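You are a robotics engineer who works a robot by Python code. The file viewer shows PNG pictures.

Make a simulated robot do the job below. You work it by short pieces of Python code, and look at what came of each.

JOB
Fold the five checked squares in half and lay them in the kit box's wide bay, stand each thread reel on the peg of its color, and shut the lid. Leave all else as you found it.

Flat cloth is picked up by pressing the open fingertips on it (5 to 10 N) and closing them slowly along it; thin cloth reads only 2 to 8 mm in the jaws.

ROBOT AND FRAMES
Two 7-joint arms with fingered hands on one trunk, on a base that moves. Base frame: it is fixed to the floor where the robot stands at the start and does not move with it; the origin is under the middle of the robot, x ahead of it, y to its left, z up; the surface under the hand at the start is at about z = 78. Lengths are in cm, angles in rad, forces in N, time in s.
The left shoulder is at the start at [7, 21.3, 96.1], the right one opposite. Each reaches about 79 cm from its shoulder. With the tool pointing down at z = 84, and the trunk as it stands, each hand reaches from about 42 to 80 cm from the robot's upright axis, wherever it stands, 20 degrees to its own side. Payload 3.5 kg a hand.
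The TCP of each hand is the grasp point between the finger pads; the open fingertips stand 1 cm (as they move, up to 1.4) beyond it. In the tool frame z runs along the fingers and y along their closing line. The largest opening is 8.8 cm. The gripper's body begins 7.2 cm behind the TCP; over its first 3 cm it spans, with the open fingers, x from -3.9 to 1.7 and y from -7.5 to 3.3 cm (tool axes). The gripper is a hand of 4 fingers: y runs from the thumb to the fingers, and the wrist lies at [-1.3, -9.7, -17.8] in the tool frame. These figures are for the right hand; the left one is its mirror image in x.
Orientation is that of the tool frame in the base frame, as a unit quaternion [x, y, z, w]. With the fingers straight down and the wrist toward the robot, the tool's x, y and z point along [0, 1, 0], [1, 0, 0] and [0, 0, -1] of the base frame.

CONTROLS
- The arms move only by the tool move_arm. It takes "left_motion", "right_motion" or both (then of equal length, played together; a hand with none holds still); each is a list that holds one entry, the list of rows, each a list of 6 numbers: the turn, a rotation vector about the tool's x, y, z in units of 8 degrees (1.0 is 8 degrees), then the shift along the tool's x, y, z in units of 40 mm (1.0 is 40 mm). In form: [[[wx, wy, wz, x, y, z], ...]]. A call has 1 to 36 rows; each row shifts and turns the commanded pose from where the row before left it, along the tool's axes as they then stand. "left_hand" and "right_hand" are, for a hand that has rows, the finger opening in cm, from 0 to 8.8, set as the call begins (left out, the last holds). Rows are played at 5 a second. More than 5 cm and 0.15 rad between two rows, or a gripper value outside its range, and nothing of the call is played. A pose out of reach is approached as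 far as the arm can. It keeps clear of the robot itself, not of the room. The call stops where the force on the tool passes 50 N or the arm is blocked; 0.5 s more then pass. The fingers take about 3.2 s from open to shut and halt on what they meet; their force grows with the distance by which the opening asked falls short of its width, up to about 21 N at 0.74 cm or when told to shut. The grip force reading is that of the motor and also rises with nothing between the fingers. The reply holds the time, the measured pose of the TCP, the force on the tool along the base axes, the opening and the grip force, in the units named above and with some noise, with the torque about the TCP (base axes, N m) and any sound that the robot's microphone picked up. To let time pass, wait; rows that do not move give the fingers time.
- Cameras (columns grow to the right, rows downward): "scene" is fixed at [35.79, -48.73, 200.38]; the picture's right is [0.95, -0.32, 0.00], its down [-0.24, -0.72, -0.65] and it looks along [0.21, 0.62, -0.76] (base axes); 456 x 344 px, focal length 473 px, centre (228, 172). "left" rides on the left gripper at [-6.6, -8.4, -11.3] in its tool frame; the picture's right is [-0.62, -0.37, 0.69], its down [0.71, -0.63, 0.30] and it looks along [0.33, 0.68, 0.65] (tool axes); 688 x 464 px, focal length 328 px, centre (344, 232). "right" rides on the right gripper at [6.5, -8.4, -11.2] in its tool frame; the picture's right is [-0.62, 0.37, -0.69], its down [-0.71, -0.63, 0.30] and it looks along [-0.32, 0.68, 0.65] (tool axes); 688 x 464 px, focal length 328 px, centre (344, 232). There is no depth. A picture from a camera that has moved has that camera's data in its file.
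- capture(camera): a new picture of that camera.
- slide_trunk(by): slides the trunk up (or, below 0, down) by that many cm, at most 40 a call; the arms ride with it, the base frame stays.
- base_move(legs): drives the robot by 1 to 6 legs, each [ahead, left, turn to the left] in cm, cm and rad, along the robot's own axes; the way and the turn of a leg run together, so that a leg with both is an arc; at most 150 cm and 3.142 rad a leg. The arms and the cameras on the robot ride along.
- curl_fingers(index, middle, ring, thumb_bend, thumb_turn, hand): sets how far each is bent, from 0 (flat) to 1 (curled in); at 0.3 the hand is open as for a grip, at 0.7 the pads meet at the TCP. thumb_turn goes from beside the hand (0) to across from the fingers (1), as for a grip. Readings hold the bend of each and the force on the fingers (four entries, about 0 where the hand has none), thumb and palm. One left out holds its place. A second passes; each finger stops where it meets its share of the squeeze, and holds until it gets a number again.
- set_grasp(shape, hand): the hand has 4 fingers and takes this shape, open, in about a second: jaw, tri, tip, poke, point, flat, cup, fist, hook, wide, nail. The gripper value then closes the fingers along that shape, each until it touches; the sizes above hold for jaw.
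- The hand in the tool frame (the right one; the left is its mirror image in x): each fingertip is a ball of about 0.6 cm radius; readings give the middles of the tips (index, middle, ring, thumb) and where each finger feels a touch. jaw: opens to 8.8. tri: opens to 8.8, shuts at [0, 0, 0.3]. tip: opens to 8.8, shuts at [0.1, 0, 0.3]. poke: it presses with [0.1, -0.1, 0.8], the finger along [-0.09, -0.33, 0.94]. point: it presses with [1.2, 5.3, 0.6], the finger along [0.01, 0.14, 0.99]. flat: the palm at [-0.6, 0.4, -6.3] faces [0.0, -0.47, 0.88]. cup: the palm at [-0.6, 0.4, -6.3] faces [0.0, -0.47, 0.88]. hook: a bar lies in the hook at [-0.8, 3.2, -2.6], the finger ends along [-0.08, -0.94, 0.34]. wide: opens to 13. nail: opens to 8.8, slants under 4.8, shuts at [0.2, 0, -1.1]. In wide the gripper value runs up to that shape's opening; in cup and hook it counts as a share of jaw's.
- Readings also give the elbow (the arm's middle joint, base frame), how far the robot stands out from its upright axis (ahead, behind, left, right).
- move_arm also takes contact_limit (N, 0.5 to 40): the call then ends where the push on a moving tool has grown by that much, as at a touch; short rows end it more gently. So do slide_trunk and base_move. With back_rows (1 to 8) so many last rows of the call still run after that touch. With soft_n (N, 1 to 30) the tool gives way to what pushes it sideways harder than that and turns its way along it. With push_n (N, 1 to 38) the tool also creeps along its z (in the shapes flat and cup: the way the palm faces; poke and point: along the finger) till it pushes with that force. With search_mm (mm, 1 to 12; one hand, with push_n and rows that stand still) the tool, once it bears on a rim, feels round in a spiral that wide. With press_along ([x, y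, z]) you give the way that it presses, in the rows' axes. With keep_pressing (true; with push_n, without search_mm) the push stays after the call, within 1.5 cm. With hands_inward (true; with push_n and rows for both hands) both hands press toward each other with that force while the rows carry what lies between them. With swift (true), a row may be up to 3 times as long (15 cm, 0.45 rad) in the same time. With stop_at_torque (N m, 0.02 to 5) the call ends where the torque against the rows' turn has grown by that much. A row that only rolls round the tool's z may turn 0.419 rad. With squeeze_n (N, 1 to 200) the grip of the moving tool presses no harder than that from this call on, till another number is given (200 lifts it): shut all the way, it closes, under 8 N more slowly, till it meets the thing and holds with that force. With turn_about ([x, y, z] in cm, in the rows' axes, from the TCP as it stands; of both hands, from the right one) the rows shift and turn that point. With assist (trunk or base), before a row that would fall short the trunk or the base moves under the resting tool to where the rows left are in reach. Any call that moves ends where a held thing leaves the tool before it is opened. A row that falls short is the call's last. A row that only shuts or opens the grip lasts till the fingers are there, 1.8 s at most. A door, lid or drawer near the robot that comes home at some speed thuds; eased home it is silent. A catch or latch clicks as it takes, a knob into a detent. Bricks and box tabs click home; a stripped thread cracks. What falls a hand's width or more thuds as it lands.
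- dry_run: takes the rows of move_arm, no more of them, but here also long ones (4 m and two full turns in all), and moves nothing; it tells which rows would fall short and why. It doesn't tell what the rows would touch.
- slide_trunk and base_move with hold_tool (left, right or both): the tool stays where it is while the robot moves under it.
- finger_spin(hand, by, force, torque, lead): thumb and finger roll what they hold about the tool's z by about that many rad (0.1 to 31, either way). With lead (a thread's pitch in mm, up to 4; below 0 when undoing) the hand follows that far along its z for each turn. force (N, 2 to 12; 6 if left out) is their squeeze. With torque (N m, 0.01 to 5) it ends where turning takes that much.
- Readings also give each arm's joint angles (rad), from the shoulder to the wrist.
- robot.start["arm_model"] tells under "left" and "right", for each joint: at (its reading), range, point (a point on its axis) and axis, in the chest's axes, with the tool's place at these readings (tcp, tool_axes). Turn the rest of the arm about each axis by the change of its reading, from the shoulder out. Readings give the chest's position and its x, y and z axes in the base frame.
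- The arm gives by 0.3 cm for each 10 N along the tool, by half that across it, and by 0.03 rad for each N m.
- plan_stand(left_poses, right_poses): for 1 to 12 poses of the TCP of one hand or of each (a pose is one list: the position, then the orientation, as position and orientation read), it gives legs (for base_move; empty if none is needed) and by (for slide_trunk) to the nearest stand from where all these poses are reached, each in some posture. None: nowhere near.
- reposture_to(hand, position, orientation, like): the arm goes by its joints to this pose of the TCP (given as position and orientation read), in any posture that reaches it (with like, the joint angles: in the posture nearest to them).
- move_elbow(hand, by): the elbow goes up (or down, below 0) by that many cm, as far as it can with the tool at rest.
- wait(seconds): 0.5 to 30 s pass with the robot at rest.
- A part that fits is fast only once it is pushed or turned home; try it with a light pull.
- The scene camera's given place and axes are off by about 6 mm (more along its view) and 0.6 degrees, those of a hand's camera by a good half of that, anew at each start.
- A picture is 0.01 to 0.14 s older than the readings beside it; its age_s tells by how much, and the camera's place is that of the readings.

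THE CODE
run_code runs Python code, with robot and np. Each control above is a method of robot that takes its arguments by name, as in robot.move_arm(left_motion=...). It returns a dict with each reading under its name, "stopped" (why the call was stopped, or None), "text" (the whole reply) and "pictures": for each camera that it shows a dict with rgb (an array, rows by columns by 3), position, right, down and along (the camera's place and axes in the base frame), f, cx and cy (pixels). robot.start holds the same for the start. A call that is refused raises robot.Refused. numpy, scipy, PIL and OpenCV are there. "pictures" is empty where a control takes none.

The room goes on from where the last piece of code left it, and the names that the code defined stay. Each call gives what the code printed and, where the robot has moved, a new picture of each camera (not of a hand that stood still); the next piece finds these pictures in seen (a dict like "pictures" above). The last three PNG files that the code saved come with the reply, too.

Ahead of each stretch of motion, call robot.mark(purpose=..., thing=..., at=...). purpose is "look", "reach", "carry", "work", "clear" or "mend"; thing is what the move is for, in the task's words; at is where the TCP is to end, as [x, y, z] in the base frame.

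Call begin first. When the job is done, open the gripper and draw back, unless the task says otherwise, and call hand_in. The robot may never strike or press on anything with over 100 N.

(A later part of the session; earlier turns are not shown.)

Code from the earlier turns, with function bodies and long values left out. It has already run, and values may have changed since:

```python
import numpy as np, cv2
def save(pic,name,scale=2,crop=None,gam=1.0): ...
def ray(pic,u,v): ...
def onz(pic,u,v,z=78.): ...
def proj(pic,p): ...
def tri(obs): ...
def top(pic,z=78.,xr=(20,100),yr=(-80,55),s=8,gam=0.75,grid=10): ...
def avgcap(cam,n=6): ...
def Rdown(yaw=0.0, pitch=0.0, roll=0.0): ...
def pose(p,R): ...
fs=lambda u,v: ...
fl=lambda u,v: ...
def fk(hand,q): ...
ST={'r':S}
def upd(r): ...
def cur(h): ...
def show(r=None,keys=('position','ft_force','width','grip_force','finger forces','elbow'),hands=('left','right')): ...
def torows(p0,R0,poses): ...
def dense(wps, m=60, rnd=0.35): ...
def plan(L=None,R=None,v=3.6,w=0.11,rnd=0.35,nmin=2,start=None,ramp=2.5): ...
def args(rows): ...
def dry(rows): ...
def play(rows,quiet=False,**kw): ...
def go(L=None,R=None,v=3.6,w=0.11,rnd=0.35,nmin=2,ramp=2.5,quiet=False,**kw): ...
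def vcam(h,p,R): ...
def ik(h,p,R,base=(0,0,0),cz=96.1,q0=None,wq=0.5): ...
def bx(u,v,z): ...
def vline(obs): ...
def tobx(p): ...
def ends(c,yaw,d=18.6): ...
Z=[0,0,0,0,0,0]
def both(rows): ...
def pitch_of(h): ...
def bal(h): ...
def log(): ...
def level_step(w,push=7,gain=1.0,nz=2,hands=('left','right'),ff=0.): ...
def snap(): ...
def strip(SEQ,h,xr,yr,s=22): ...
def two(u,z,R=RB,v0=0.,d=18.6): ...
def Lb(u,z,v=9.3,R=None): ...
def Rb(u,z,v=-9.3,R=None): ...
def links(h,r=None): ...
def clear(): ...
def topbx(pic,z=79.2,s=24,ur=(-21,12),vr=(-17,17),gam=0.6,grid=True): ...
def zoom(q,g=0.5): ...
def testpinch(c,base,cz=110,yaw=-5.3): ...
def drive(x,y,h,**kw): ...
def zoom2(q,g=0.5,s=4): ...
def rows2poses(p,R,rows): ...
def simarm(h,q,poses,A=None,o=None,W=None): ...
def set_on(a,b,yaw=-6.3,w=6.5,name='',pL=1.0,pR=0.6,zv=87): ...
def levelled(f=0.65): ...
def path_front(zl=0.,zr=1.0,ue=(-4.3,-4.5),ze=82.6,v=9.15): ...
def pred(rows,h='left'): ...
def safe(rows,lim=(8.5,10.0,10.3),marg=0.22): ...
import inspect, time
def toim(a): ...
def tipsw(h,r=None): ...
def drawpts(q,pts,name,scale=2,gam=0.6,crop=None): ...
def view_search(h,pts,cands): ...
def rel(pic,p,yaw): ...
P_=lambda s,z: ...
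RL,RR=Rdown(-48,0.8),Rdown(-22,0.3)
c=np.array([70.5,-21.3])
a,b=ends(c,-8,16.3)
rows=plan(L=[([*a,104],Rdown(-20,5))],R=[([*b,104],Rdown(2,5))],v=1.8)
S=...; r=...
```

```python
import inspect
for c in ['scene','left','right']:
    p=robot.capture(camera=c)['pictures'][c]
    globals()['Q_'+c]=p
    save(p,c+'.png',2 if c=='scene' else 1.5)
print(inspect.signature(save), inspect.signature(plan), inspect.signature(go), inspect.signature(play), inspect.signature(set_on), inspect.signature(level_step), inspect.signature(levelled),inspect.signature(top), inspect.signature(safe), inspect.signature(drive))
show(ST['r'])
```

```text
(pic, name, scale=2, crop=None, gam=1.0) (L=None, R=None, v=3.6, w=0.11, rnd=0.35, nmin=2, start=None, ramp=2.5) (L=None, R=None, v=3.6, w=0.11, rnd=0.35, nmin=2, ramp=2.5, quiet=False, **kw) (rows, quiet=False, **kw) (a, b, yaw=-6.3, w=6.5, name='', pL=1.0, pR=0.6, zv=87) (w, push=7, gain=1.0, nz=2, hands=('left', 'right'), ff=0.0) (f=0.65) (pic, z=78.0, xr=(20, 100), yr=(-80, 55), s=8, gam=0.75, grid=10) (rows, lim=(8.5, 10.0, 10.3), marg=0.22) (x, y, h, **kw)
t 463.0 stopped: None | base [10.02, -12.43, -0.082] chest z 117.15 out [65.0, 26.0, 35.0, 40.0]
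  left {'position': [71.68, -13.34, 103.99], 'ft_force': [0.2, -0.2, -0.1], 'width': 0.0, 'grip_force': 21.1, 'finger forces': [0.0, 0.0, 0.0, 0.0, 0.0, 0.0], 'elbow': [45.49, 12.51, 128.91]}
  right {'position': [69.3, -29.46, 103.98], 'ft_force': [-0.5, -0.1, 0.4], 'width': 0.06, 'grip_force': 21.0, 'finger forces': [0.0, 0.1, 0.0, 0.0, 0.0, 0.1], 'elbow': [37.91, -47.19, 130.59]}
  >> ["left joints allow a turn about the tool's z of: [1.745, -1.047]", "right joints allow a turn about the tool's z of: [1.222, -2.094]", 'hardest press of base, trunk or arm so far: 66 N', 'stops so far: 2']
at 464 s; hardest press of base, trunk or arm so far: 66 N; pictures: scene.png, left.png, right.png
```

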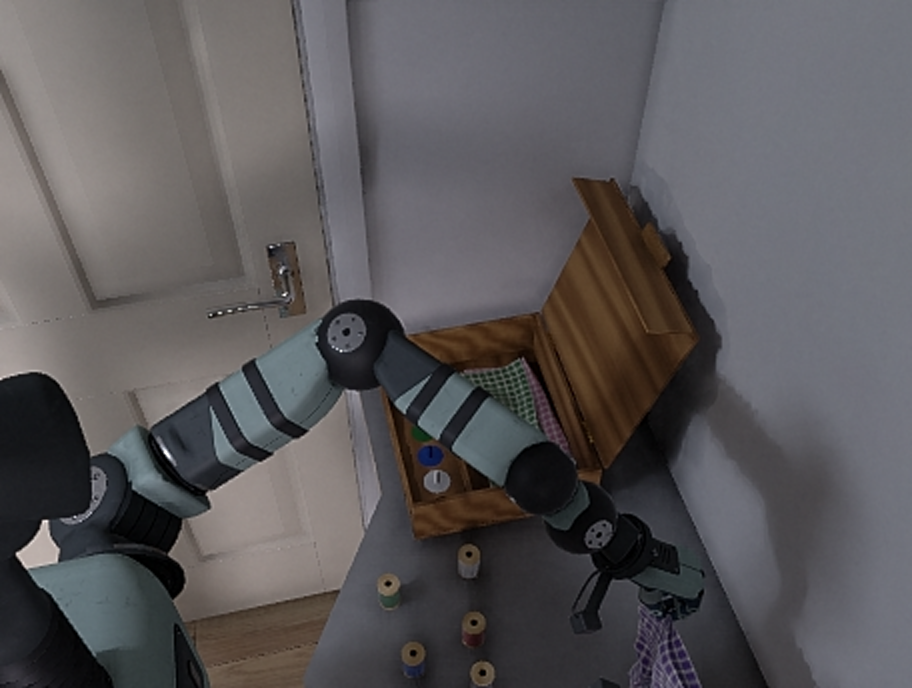

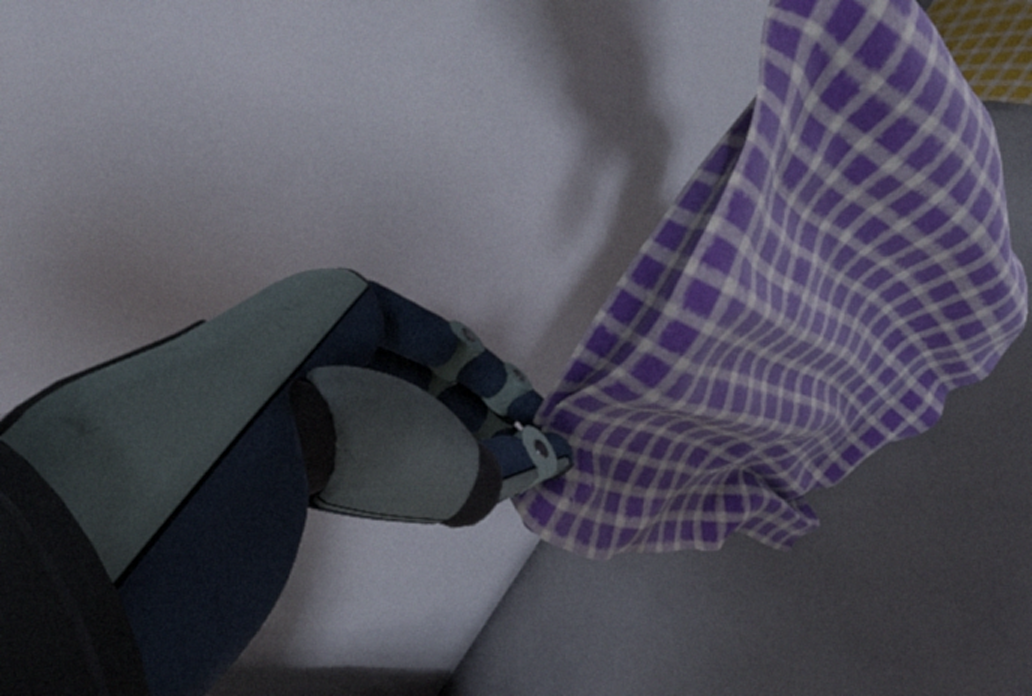

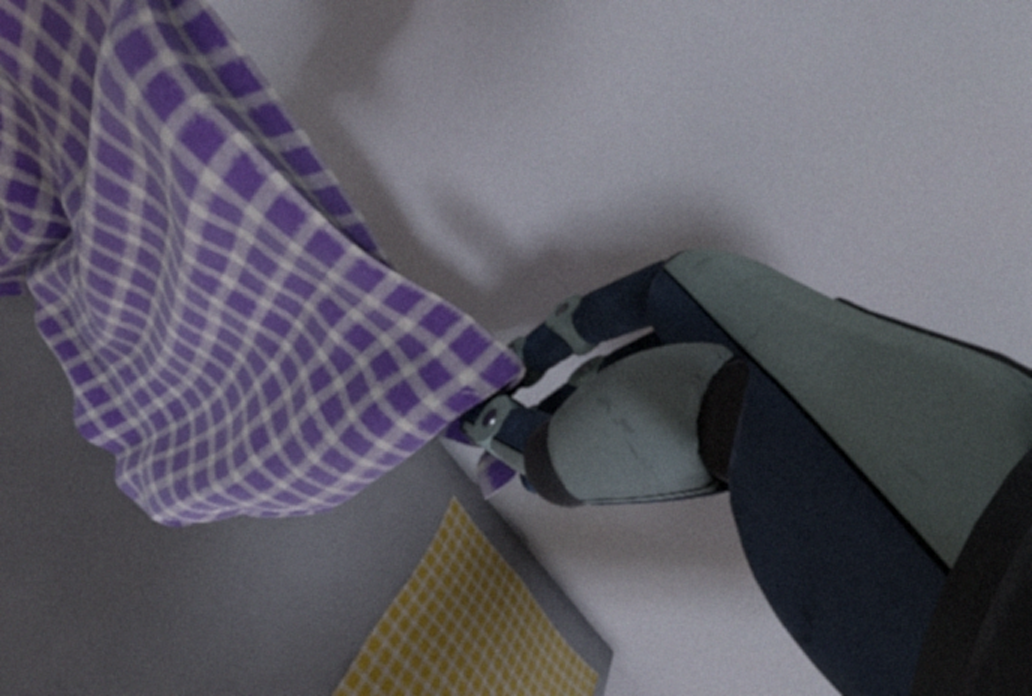

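```python
def pair(cx,cy,z,yaw=-7.0,d=16.2):
    a=np.radians(yaw); n=np.array([-np.sin(a),np.cos(a),0])
    c=np.array([cx,cy,z]); return c+n*d/2, c-n*d/2
wp=[(78.5,-24.5,101.5,20),(77.5,-24.4,98.3,20),(66,-23.2,87.5,16),(58,-22.4,81.8,12),(55.5,-22.2,80.4,10)]
L=[];R=[]
for x,y,z,p in wp:
    a,b=pair(x,y,z); L.append((a,Rdown(-19,p))); R.append((b,Rdown(3,p)))
rows=plan(L=L,R=R,v=2.0)
print(len(rows['left']) if isinstance(rows,dict) else type(rows))
print(robot.dry_run(**args(rows))['text'][:1200])
```

```text
23
every row is in reach
left fingertips at the last pose, as now bent (base frame): [[57.3, -14.7, 80.3], [57.3, -13.3, 80.0], [57.5, -11.9, 80.4], [56.1, -14.1, 80.1]]
right fingertips at the last pose, as now bent (base frame): [[56.0, -29.7, 80.3], [54.3, -31.2, 80.2], [55.0, -32.5, 80.4], [54.9, -29.8, 80.4]]
at 464 s; hardest press of base, trunk or arm so far: 66 N; pictures: scene
```

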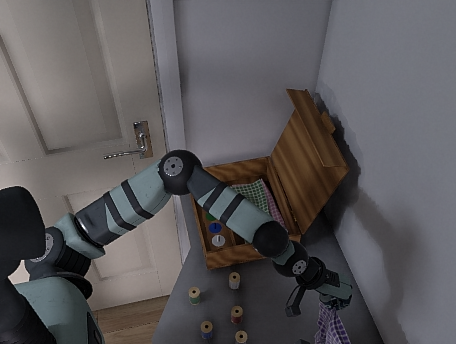

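```python
robot.mark(purpose='mend',thing='purple checked square',at=[55.5,-22.2,80.4])
r=play(rows)
```

```text
t 469.3 stopped: None | base [10.02, -12.43, -0.082] chest z 117.06 out [50.0, 26.0, 34.0, 45.0]
  left {'position': [56.64, -14.15, 80.35], 'ft_force': [0.4, -0.4, 0.3], 'width': 0.0, 'grip_force': 20.3, 'finger forces': [0.0, 0.1, 0.0, 0.1, 0.0, 0.0], 'elbow': [47.88, 12.3, 114.62]}
  right {'position': [54.56, -30.24, 80.39], 'ft_force': [-0.5, 0.4, 1.0], 'width': 0.06, 'grip_force': 20.9, 'finger forces': [0.0, 0.0, 0.0, 0.0, 0.0, 0.0], 'elbow': [38.39, -52.29, 117.28]}
  >> ["left joints allow a turn about the tool's z of: [3.142, -0.349]", "right joints allow a turn about the tool's z of: [0.0, -3.316]", 'hardest press of base, trunk or arm so far: 66 N', 'stops so far: 2']
at 470 s; hardest press of base, trunk or arm so far: 66 N; pictures: scene, right, left
```

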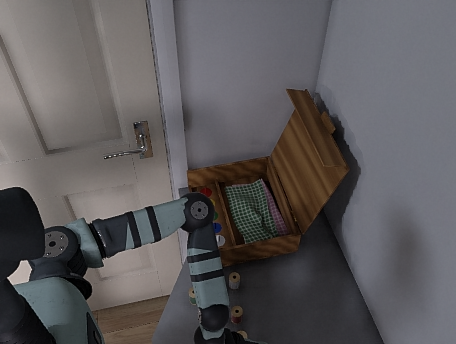

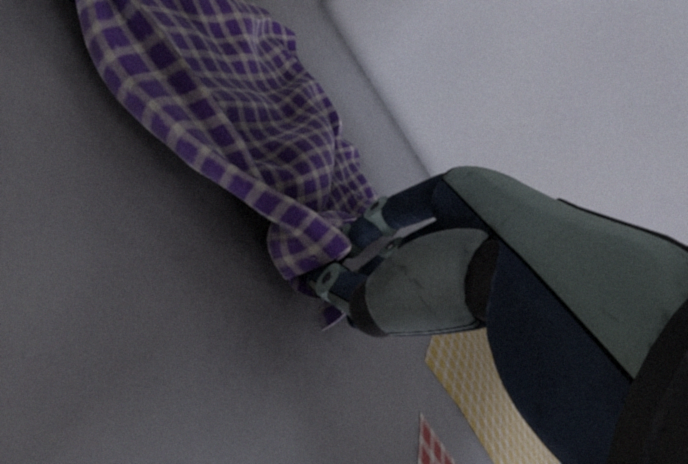

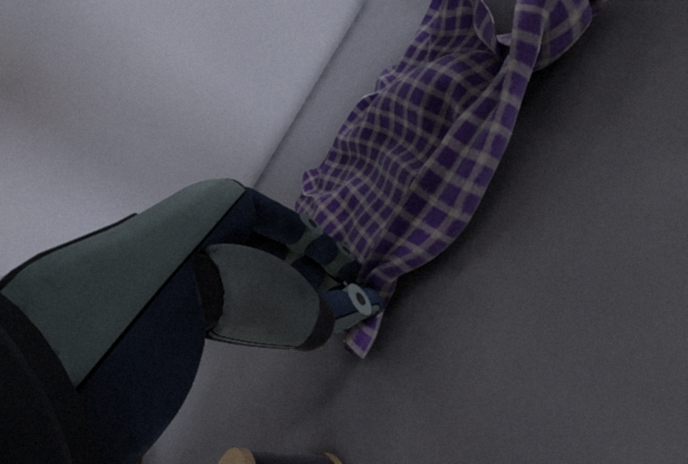

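```python
robot.mark(purpose='clear',thing='purple checked square',at=[55,-22,96])
pl,Rl=cur('left'); pr,Rr=cur('right')
rows=plan(L=[(pl+[0,0,0.4],Rl)],R=[(pr+[0,0,0.4],Rr)],v=0.1,nmin=6)
r=play(rows,left_hand=3.8,right_hand=3.8,quiet=True)
r=go(L=[(pl+[0,0,5],Rl),(np.array([57,-9,97]),Rdown(-10,0))],R=[(pr+[0,0,5],Rr),(np.array([55,-37,97]),Rdown(-2,0))],v=2.6)
```

```text
t 474.2 stopped: None | base [10.02, -12.43, -0.082] chest z 117.11 out [52.0, 26.0, 37.0, 50.0]
  left {'position': [56.94, -9.02, 97.02], 'ft_force': [0.3, 0.0, -0.1], 'width': 3.81, 'grip_force': 0.0, 'finger forces': [0.0, 0.0, 0.0, 0.0, 0.1, 0.0], 'elbow': [44.69, 15.29, 129.51]}
  right {'position': [54.96, -36.99, 96.99], 'ft_force': [-0.5, -0.3, 0.2], 'width': 3.78, 'grip_force': 0.1, 'finger forces': [0.0, 0.0, 0.0, 0.0, 0.1, 0.1], 'elbow': [30.89, -56.6, 128.11]}
  >> ["left joints allow a turn about the tool's z of: [3.491, -1.571]", "right joints allow a turn about the tool's z of: [4.014, -3.491]", 'hardest press of base, trunk or arm so far: 66 N', 'stops so far: 2']
at 474 s; hardest press of base, trunk or arm so far: 66 N; pictures: scene, right, left
```

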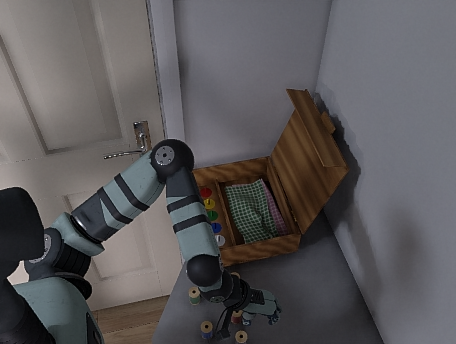

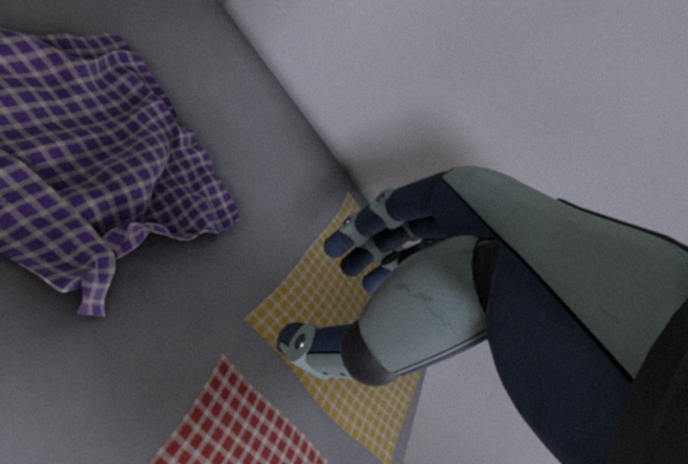

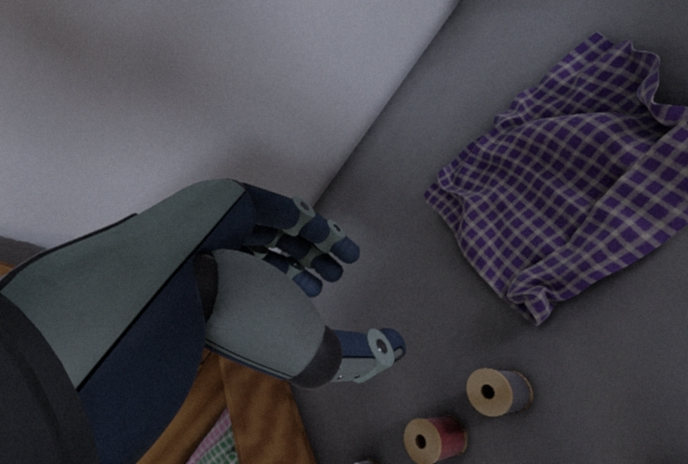

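```python
from PIL import Image
A=avgcap('left',4); B=avgcap('right',4)
ta=top(A,78.6,(45,88),(-45,-5),s=18,gam=0.6,grid=5); tb=top(B,78.6,(45,88),(-45,-5),s=18,gam=0.6,grid=5)
Image.fromarray(np.hstack([ta,tb])).save('t.png')
save(A,'a.png',3,(400,0,688,340),0.6); save(B,'b.png',3,(0,0,300,340),0.6)
```

```text
at 474 s; hardest press of base, trunk or arm so far: 66 N; pictures: t.png, a.png, b.png
```

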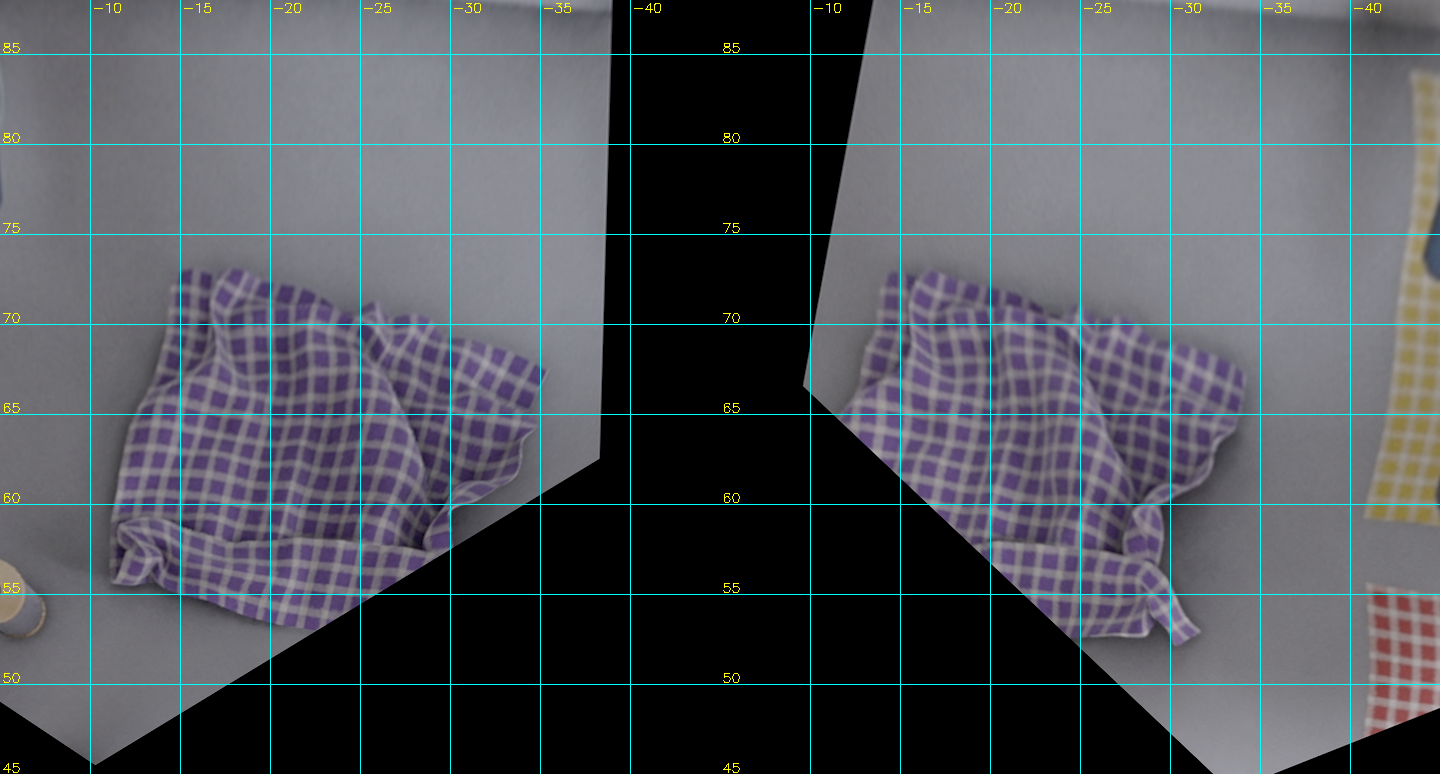

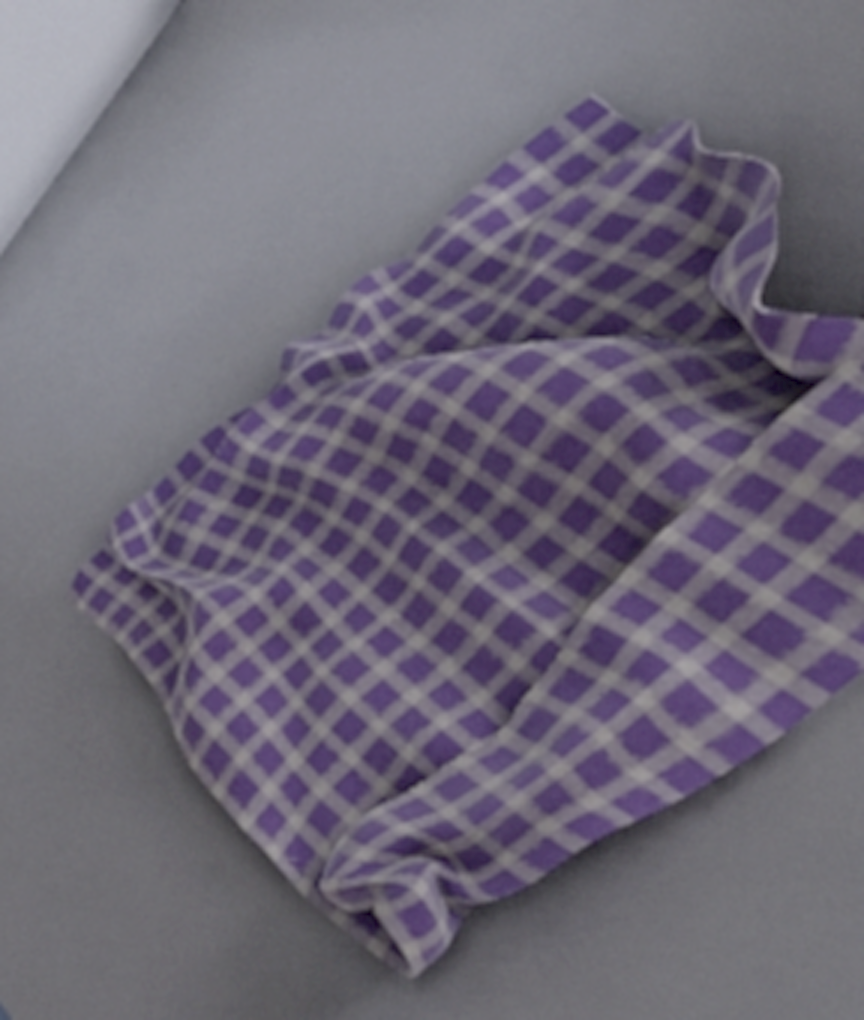

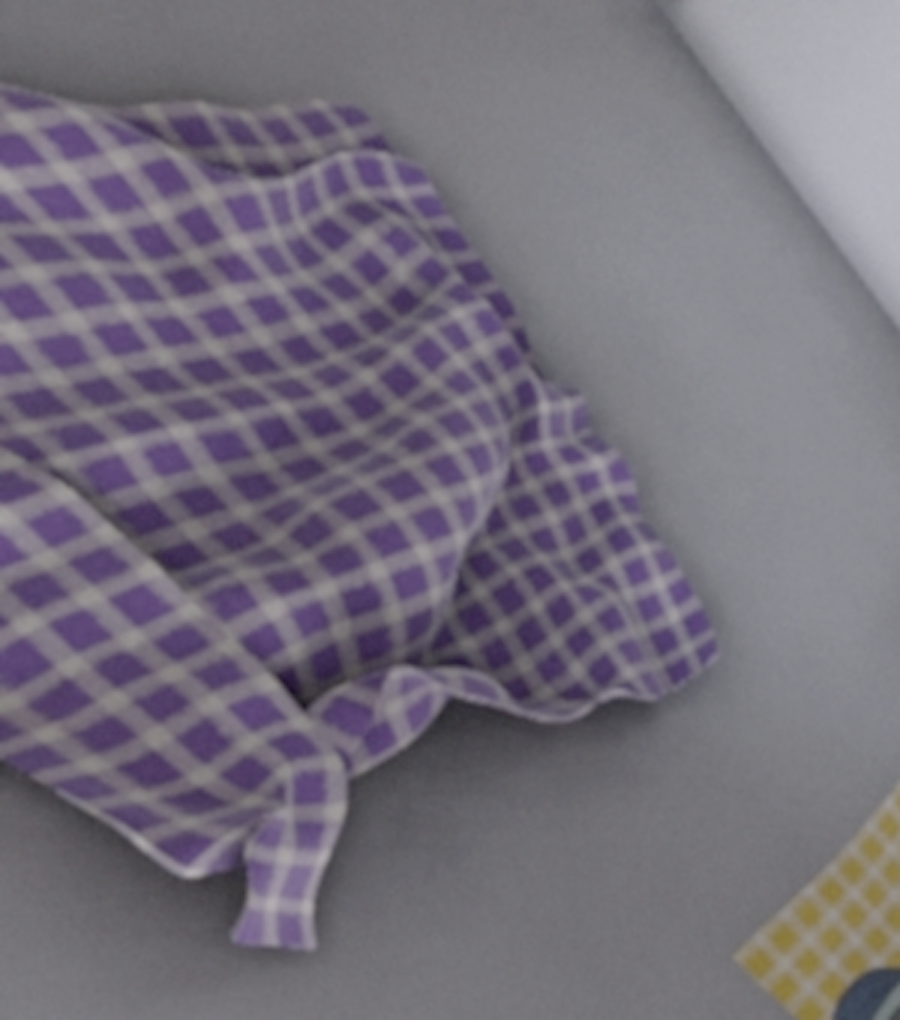

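```python
def a2(x,y): return (A,400+x/3,y/3)
def b2(x,y): return (B,x/3,y/3)
for nm,pa,pb in [('D',(72,582),(360,105)),('C',(593,95),(718,655)),('pleatD',(115,528),(385,152)),('pleatM',(285,350),(583,400)),('Redge',(693,122),(655,700))]:
    print(nm,tri([a2(*pa),b2(*pb)]))
for h in ('left','right'):
    p,Rm=cur(h); T=np.array(tipsw(h)); 
    M=Rm if isinstance(Rm,np.ndarray) else Rm.as_matrix()
    print(h,np.round((T-p)@M,2))
```

```text
D (array([ 71.82, -15.08,  79.98]), array([0.02, 0.02]))
C (array([ 65.89, -33.88,  80.66]), array([0.11, 0.11]))
pleatD (array([ 70.01, -17.27,  81.62]), array([0.19, 0.19]))
pleatM (array([ 70.23, -25.24,  79.67]), array([0.11, 0.11]))
Redge (array([ 63.12, -33.38,  80.53]), array([0.04, 0.04]))
left [[-0.5   2.49  0.29]
 [ 0.95  2.5   0.25]
 [ 2.33  2.43 -0.  ]
 [-0.04 -2.59  0.31]]
right [[ 0.54  2.56  0.3 ]
 [-0.82  2.51  0.37]
 [-2.27  2.5   0.01]
 [ 0.03 -2.66  0.23]]
at 474 s; hardest press of base, trunk or arm so far: 66 N; pictures: none, as the robot has not moved
```

```python
def tcp_for(f,Rm,w=4.4): return np.array(f,float)-Rm@np.array([0,w/2+0.6,0.3])
RL0,RR0=Rdown(-15,-11),Rdown(-9,-11)
fL=np.array([71.6,-15.5,81.8]); fR=np.array([66.55,-32.9,81.8])
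pL,pR=tcp_for(fL,RL0),tcp_for(fR,RR0)
rows=plan(L=[(pL+[-1,0.5,4],RL0),(pL,RL0)],R=[(pR+[-1,-0.5,4],RR0),(pR,RR0)],v=3.0)
d=robot.dry_run(**args(rows))['text']; print(d[:600])
if d.startswith('every'):
    robot.mark(purpose='reach',thing='purple checked square',at=[float(x) for x in pL])
    r=play(rows,left_hand=4.4,right_hand=4.4)
    A2=avgcap('left',3);B2=avgcap('right',3)
    def dn(h,pic,nm):
        T=np.array(tipsw(h)); pts=[(t,(255,0,0)) for t in T]+[(np.array([t[0],t[1],78.4]),(0,255,0)) for t in T]
        drawpts(pic,pts,nm,2,0.6,(150,60,560,400))
    dn('left',A2,'a.png'); dn('right',B2,'b.png')
```

```text
every row is in reach
left fingertips at the last pose, as now bent (base frame): [[71.2, -15.8, 81.9], [71.5, -14.5, 81.9], [72.0, -13.1, 82.1], [66.5, -14.0, 82.8]]
right fingertips at the last pose, as now bent (base frame): [[66.3, -32.4, 81.8], [66.1, -33.7, 81.7], [65.9, -35.1, 82.1], [61.3, -32.1, 82.9]]
t 476.5 stopped: None | base [10.02, -12.43, -0.082] chest z 117.24 out [65.0, 26.0, 29.0, 39.0]
  left {'position': [68.99, -14.77, 82.63], 'ft_force': [0.1, -0.1, 0.1], 'width': 4.35, 'grip_force': 0.0, 'finger forces': [0.1, 0.0, 0.1, 0.0, 0.1, 0.0], 'elbow': [48.2, 5.41, 117.8]}
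  right {'position': [63.88, -32.49, 82.54], 'ft_force': [-0.8, -0.5, -0.2], 'width': 4.26, 'grip_force': 0.0, 'finger forces': [0.0, 0.0, 0.0, 0.1, 0.0, 0.0], 'elbow': [41.7, -46.61, 120.2]}
  >> ["left joints allow a turn about the tool's z of: [1.222, -0.698]", "right joints allow a turn about the tool's z of: [1.047, -1.92]", 'hardest press of base, trunk or arm so far: 66 N', 'stops so far: 2']
at 476 s; hardest press of base, trunk or arm so far: 66 N; pictures: scene, right, left, a.png, b.png
```

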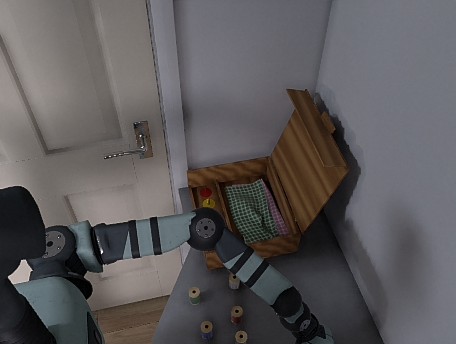

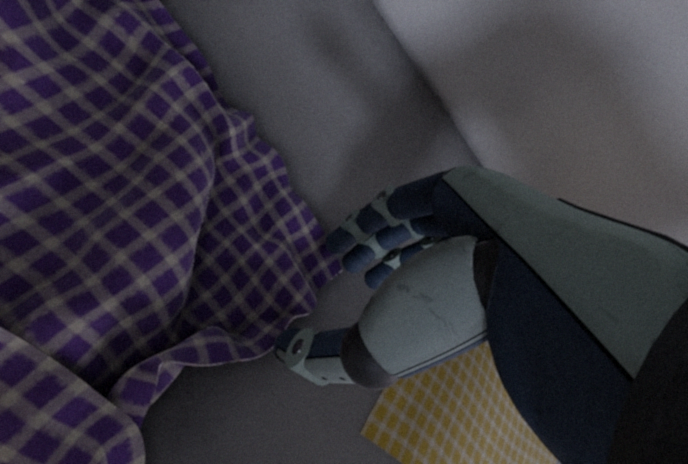

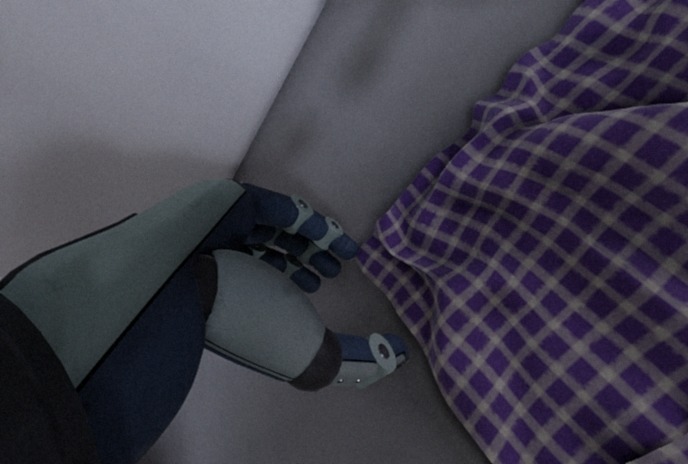

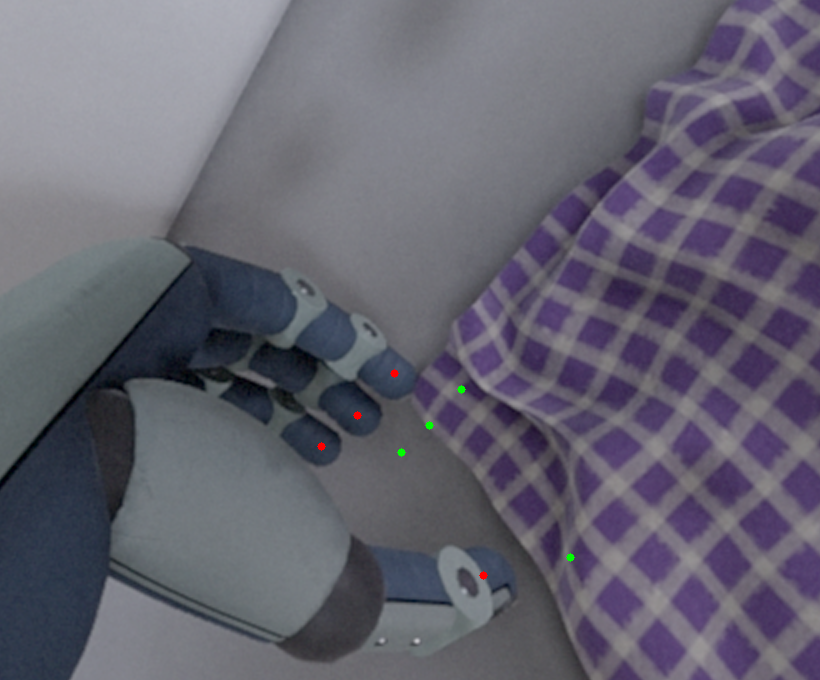

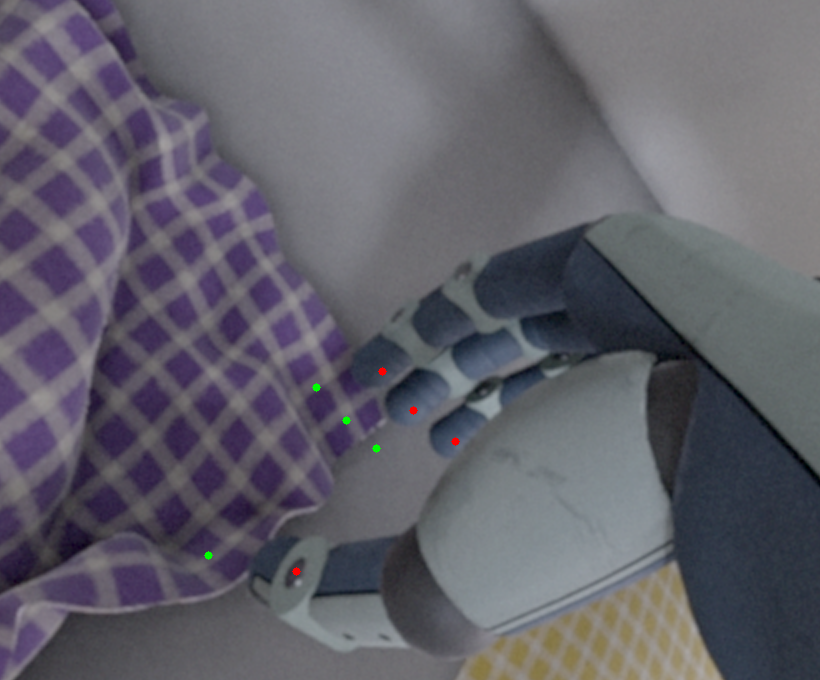

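```python
fL=np.array([71.8,-15.4,79.5]); fR=np.array([66.85,-33.0,79.5])
robot.mark(purpose='mend',thing='purple checked square',at=[69.3,-12.9,79.8])
r=go(L=[(tcp_for(fL,RL0),RL0)],R=[(tcp_for(fR,RR0),RR0)],v=1.2,quiet=True); log()
upd(robot.move_arm(**both([Z]*3),push_n=4)); log()
def fing(h,w=4.4):
    p,Rm=cur(h); return p+Rm@np.array([0,w/2+0.6,0.3])
fL1,fR1=fing('left'),fing('right'); print(fL1,fR1)
e=np.array([0.22,0.975,0]); RL1,RR1=Rdown(-8,-11),Rdown(-16,-11)
rows=plan(L=[(tcp_for(fL1+2.0*e,RL1),RL1)],R=[(tcp_for(fR1-1.8*e,RR1),RR1)],v=0.4,nmin=6)
r=play(rows,push_n=4)
```

```text
t477.7 | l w4.35 z80.31 p-10.9 F[0.1, 0.1, 0.0] y0.0 f(2.81,0.31,0.26) th(-2.87,0.28) | r w4.26 z80.33 p-11.3 F[-0.4, -0.2, 0.1] y0.0 f(2.79,0.29,0.39) th(-2.87,0.20) 
t478.7 | l w4.35 z79.83 p-10.8 F[0.4, -0.1, 1.1] y0.0 f(2.81,0.31,0.26) th(-2.87,0.28) | r w4.26 z79.86 p-11.2 F[-0.5, -0.3, 0.1] y0.0 f(2.79,0.29,0.39) th(-2.87,0.20) 
[ 71.77216954 -15.34759511  79.01019836] [ 66.66678494 -32.96803961  79.02035872]
t 480.6 stopped: None | base [10.02, -12.43, -0.082] chest z 117.23 out [65.0, 26.0, 29.0, 39.0]
  left {'position': [69.42, -13.23, 79.87], 'ft_force': [-0.4, -1.7, 3.5], 'width': 4.35, 'grip_force': 0.0, 'finger forces': [0.0, 0.1, 0.0, 0.1, 0.0, 0.1], 'elbow': [48.1, 5.5, 115.81]}
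  right {'position': [63.72, -33.8, 79.77], 'ft_force': [-0.5, 1.1, 6.2], 'width': 4.35, 'grip_force': 0.1, 'finger forces': [0.0, 0.0, 0.0, 0.0, 0.0, 0.0], 'elbow': [41.91, -46.62, 118.31]}
  >> ["left joints allow a turn about the tool's z of: [1.222, -0.524]", "right joints allow a turn about the tool's z of: [1.047, -1.92]", 'hardest press of base, trunk or arm so far: 66 N', 'stops so far: 2']
at 481 s; hardest press of base, trunk or arm so far: 66 N; pictures: scene, right, left
```

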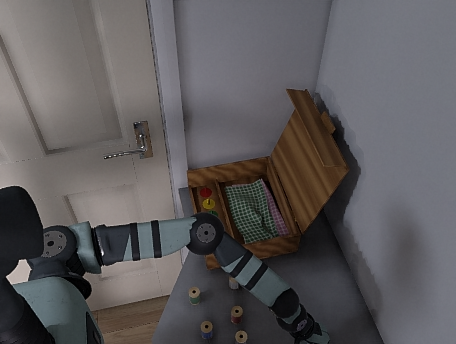

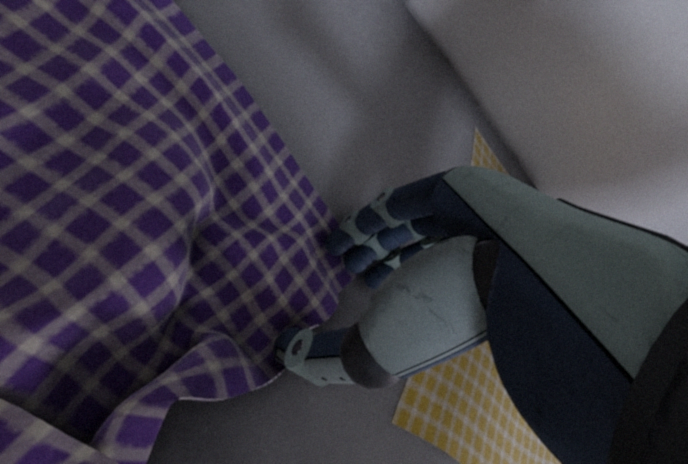

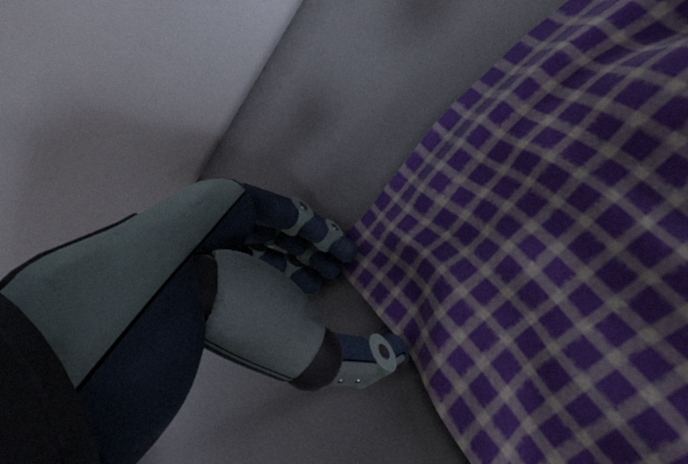

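```python
A2=avgcap('left',3);B2=avgcap('right',3)
dn('left',A2,'a.png'); dn('right',B2,'b.png')
print(np.round(tipsw('left'),2),np.round(tipsw('right'),2))
ta=top(A2,78.4,(50,80),(-40,-8),s=22,gam=0.6,grid=5); tb=top(B2,78.4,(50,80),(-40,-8),s=22,gam=0.6,grid=5)
Image.fromarray(np.hstack([ta,tb])).save('t.png')
```

```text
[[ 71.89 -13.99  78.95]
 [ 72.18 -12.74  79.  ]
 [ 72.46 -11.32  79.3 ]
 [ 66.57 -12.86  80.15]] [[ 66.31 -33.89  78.93]
 [ 66.05 -35.51  78.99]
 [ 65.75 -36.74  79.28]
 [ 60.95 -33.04  80.02]]
at 481 s; hardest press of base, trunk or arm so far: 66 N; pictures: a.png, b.png, t.png
```

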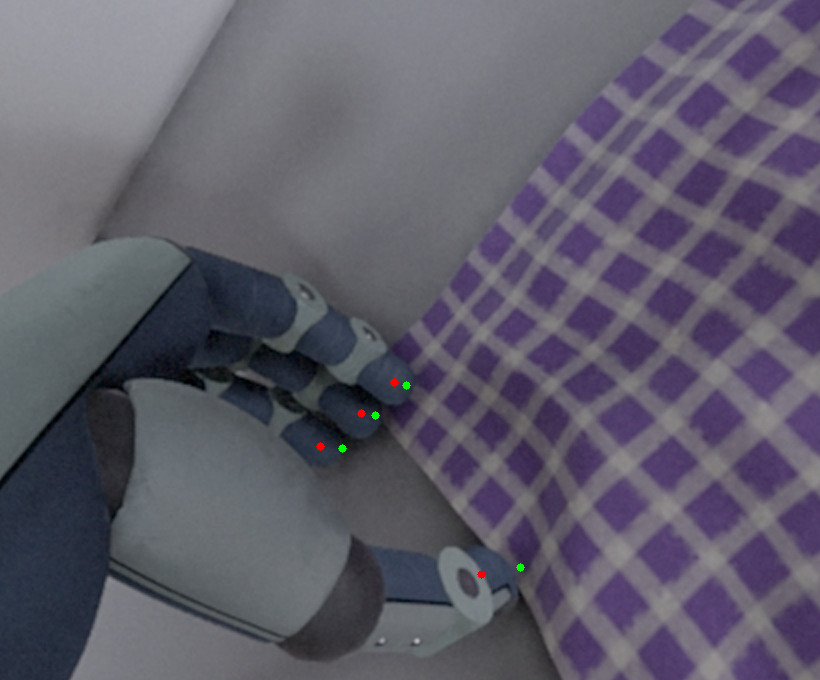

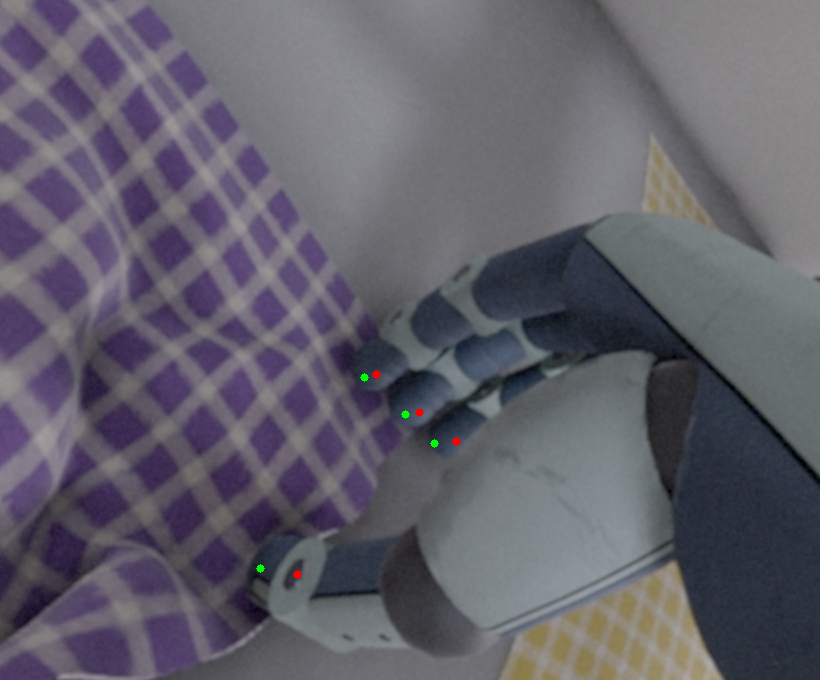

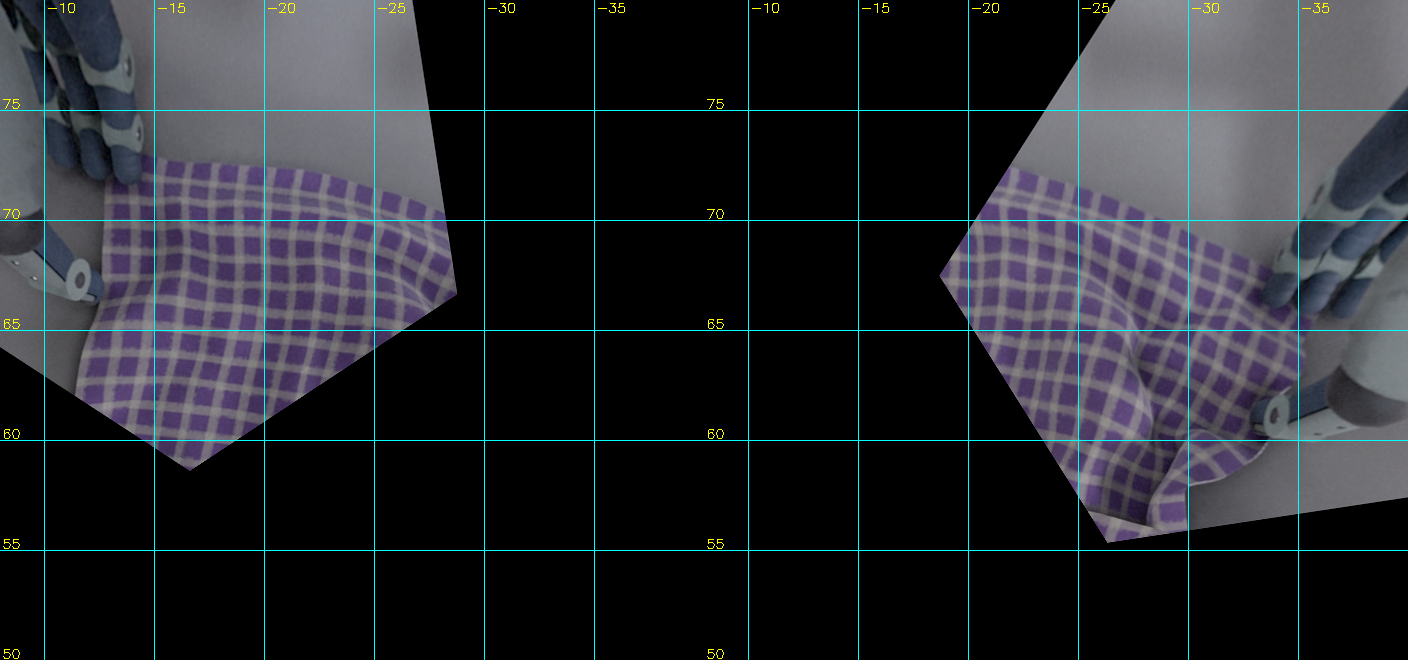

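```python
RL2,RR2=Rdown(-8,1.0),Rdown(-15,0.6)
a=np.array([68.9,-14.3]); b=np.array([63.45,-33.15])
pl,_=cur('left'); pr,_=cur('right')
rows=plan(L=[(pl+[0,0,0.8],Rdown(-8,-8)),([*a,80.5],Rdown(-8,-1)),([*a,79.8],RL2)],R=[(pr+[0,0,0.8],Rdown(-16,-8)),([*b,80.5],Rdown(-15,-1)),([*b,79.8],RR2)],v=0.8,w=0.06)
d=robot.dry_run(**args(rows))['text']; print(d[:500])
if d.startswith('every'):
    robot.mark(purpose='reach',thing='purple checked square',at=[68.9,-14.3,79.3])
    play(rows,quiet=True); log()
    upd(robot.move_arm(**both([Z]*5),push_n=8)); log()
    for i in range(3):
        if levelled(): break
        level_step(None,push=8)
    A2=avgcap('left',2);B2=avgcap('right',2)
    dn('left',A2,'a.png'); dn('right',B2,'b.png')
```

```text
every row is in reach
left fingertips at the last pose, as now bent (base frame): [[71.6, -14.9, 79.3], [71.9, -13.6, 79.3], [72.0, -12.2, 79.6], [66.1, -13.7, 79.2]]
right fingertips at the last pose, as now bent (base frame): [[66.1, -33.5, 79.2], [65.8, -35.0, 79.3], [65.5, -36.2, 79.6], [60.6, -32.5, 79.3]]
t482.2 | l w4.45 z79.59 p1.1 F[0.5, 0.0, 0.1] y0.0 f(2.82,0.30,0.34) th(-2.87,0.28) | r w4.45 z79.54 p-0.0 F[-0.3, 0.0, 0.5] y0.0 f(2.81,0.27,0.33) th(-2.87,0.27) 
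t483.7 | l w4.45 z79.29 p1.0 F[-0.7, -0.4, 8.7] y-3.1 f(2.82,0.30,0.34) th(-2.89,0.21) | r w4.38 z79.27 p0.4 F[-1.4, -1.0, 9.8] y0.6 f(2.75,0.35,0.31) th(-2.87,0.27) 
t484.8 | l w4.35 z79.29 p0.5 F[0.2, -0.1, 7.3] y0.9 f(2.81,0.30,0.27) th(-2.89,0.21) | r w4.42 z79.21 p0.3 F[-1.9, -0.3, 7.3] y2.2 f(2.77,0.30,0.31) th(-2.94,0.24) 
t485.9 | l w4.29 z79.32 p0.3 F[0.1, -0.8, 8.8] y-2.5 f(2.91,0.30,0.32) th(-2.68,0.26) | r w4.35 z79.26 p0.6 F[-1.0, 0.0, 9.3] y-1.2 f(2.83,0.30,0.39) th(-2.80,0.36) 
t487.1 | l w4.32 z79.31 p0.2 F[-0.7, 0.5, 10.0] y2.2 f(2.74,0.40,0.30) th(-2.85,0.15) | r w4.42 z79.22 p0.5 F[-0.6, -0.6, 4.8] y-0.2 f(2.88,0.30,0.27) th(-2.80,0.36)
at 487 s; hardest press of base, trunk or arm so far: 66 N; pictures: scene, right, left, a.png, b.png
```

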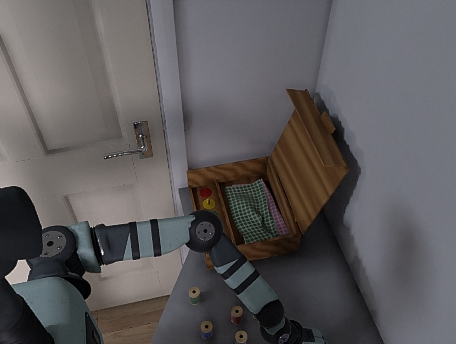

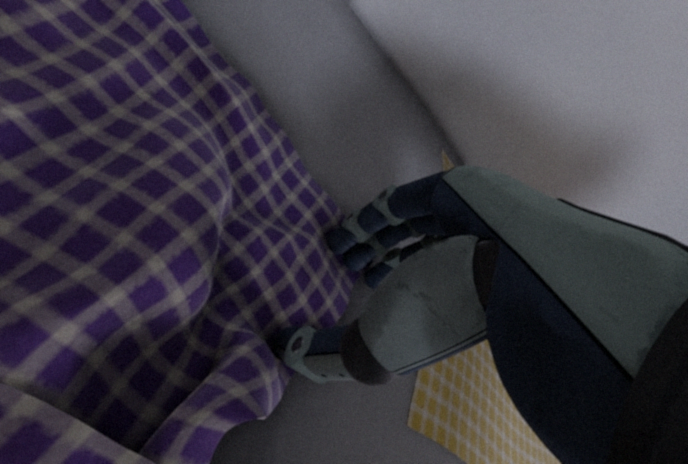

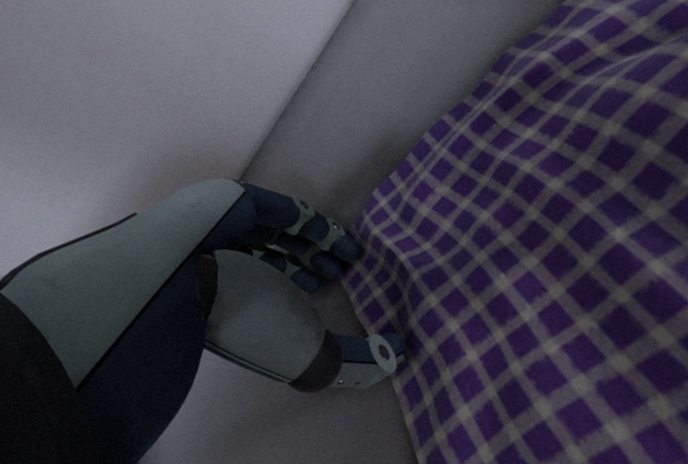

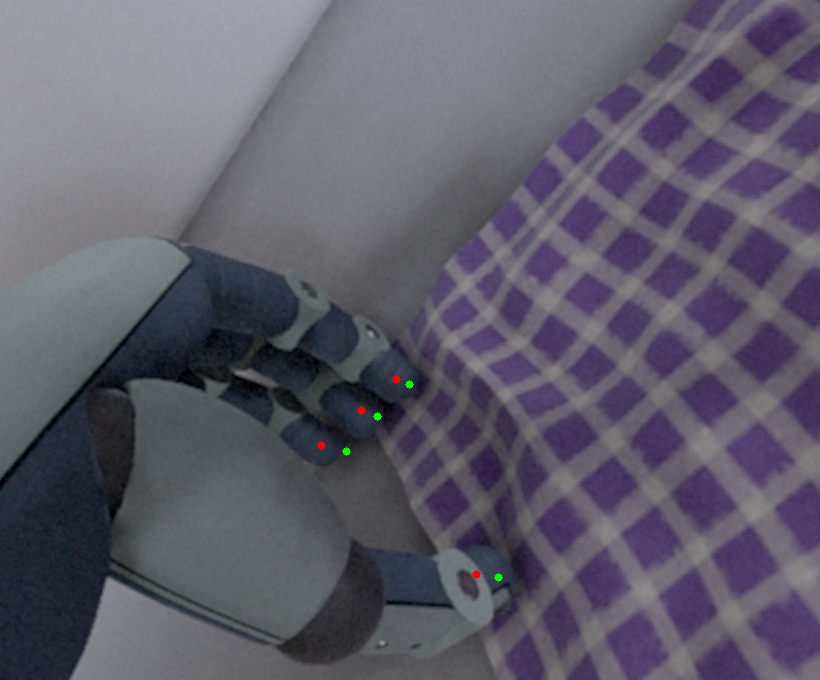

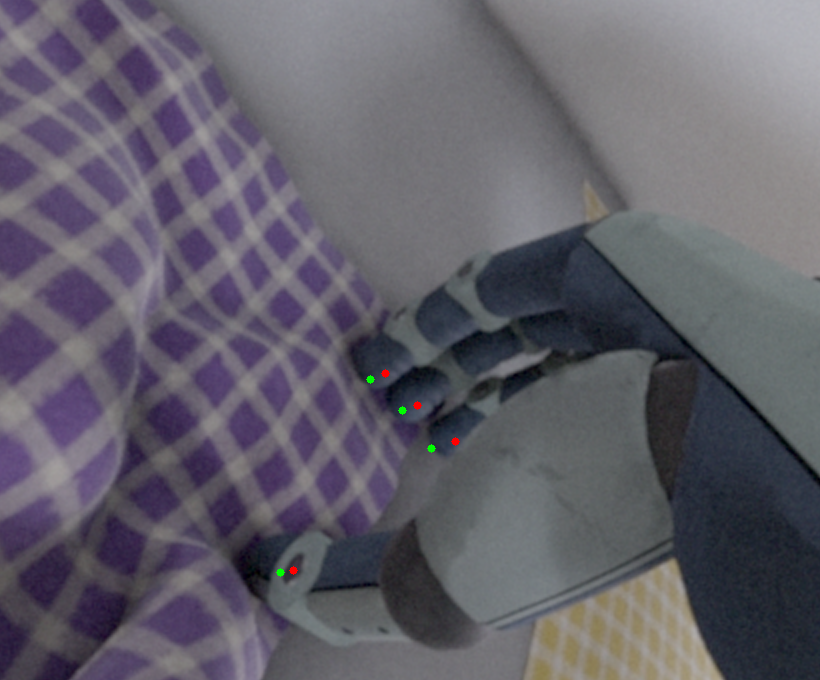

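```python
robot.mark(purpose='reach',thing='purple checked square',at=[68.9,-14.3,79.3])
upd(robot.move_arm(**both([Z]*11),left_hand=0,right_hand=0,push_n=6)); log()
show(ST['r'])
```

```text
t491.9 | l w0.00 z79.26 p-0.3 F[-1.1, 0.9, 6.2] y-0.2 f(0.13,0.29,0.00) th(-0.01,0.11) | r w0.00 z79.25 p0.7 F[-1.7, -0.2, 6.3] y0.5 f(0.05,0.31,0.28) th(-0.70,0.29) 
t 491.9 stopped: None | base [10.02, -12.43, -0.082] chest z 117.25 out [62.0, 26.0, 30.0, 39.0]
  left {'position': [68.95, -14.11, 79.26], 'ft_force': [-1.1, 0.9, 6.2], 'width': 0.0, 'grip_force': 20.8, 'finger forces': [0.1, 0.1, 0.1, 0.0, 0.0, 0.1], 'elbow': [48.19, 6.28, 115.59]}
  right {'position': [63.33, -33.33, 79.25], 'ft_force': [-1.7, -0.2, 6.3], 'width': 0.0, 'grip_force': 20.8, 'finger forces': [0.0, 0.0, 0.0, 0.0, 0.1, 0.0], 'elbow': [41.9, -46.49, 117.9]}
  >> ["left joints allow a turn about the tool's z of: [1.571, -0.698]", "right joints allow a turn about the tool's z of: [1.222, -2.443]", 'hardest press of base, trunk or arm so far: 66 N', 'stops so far: 2']
at 492 s; hardest press of base, trunk or arm so far: 66 N; pictures: scene, right, left
```

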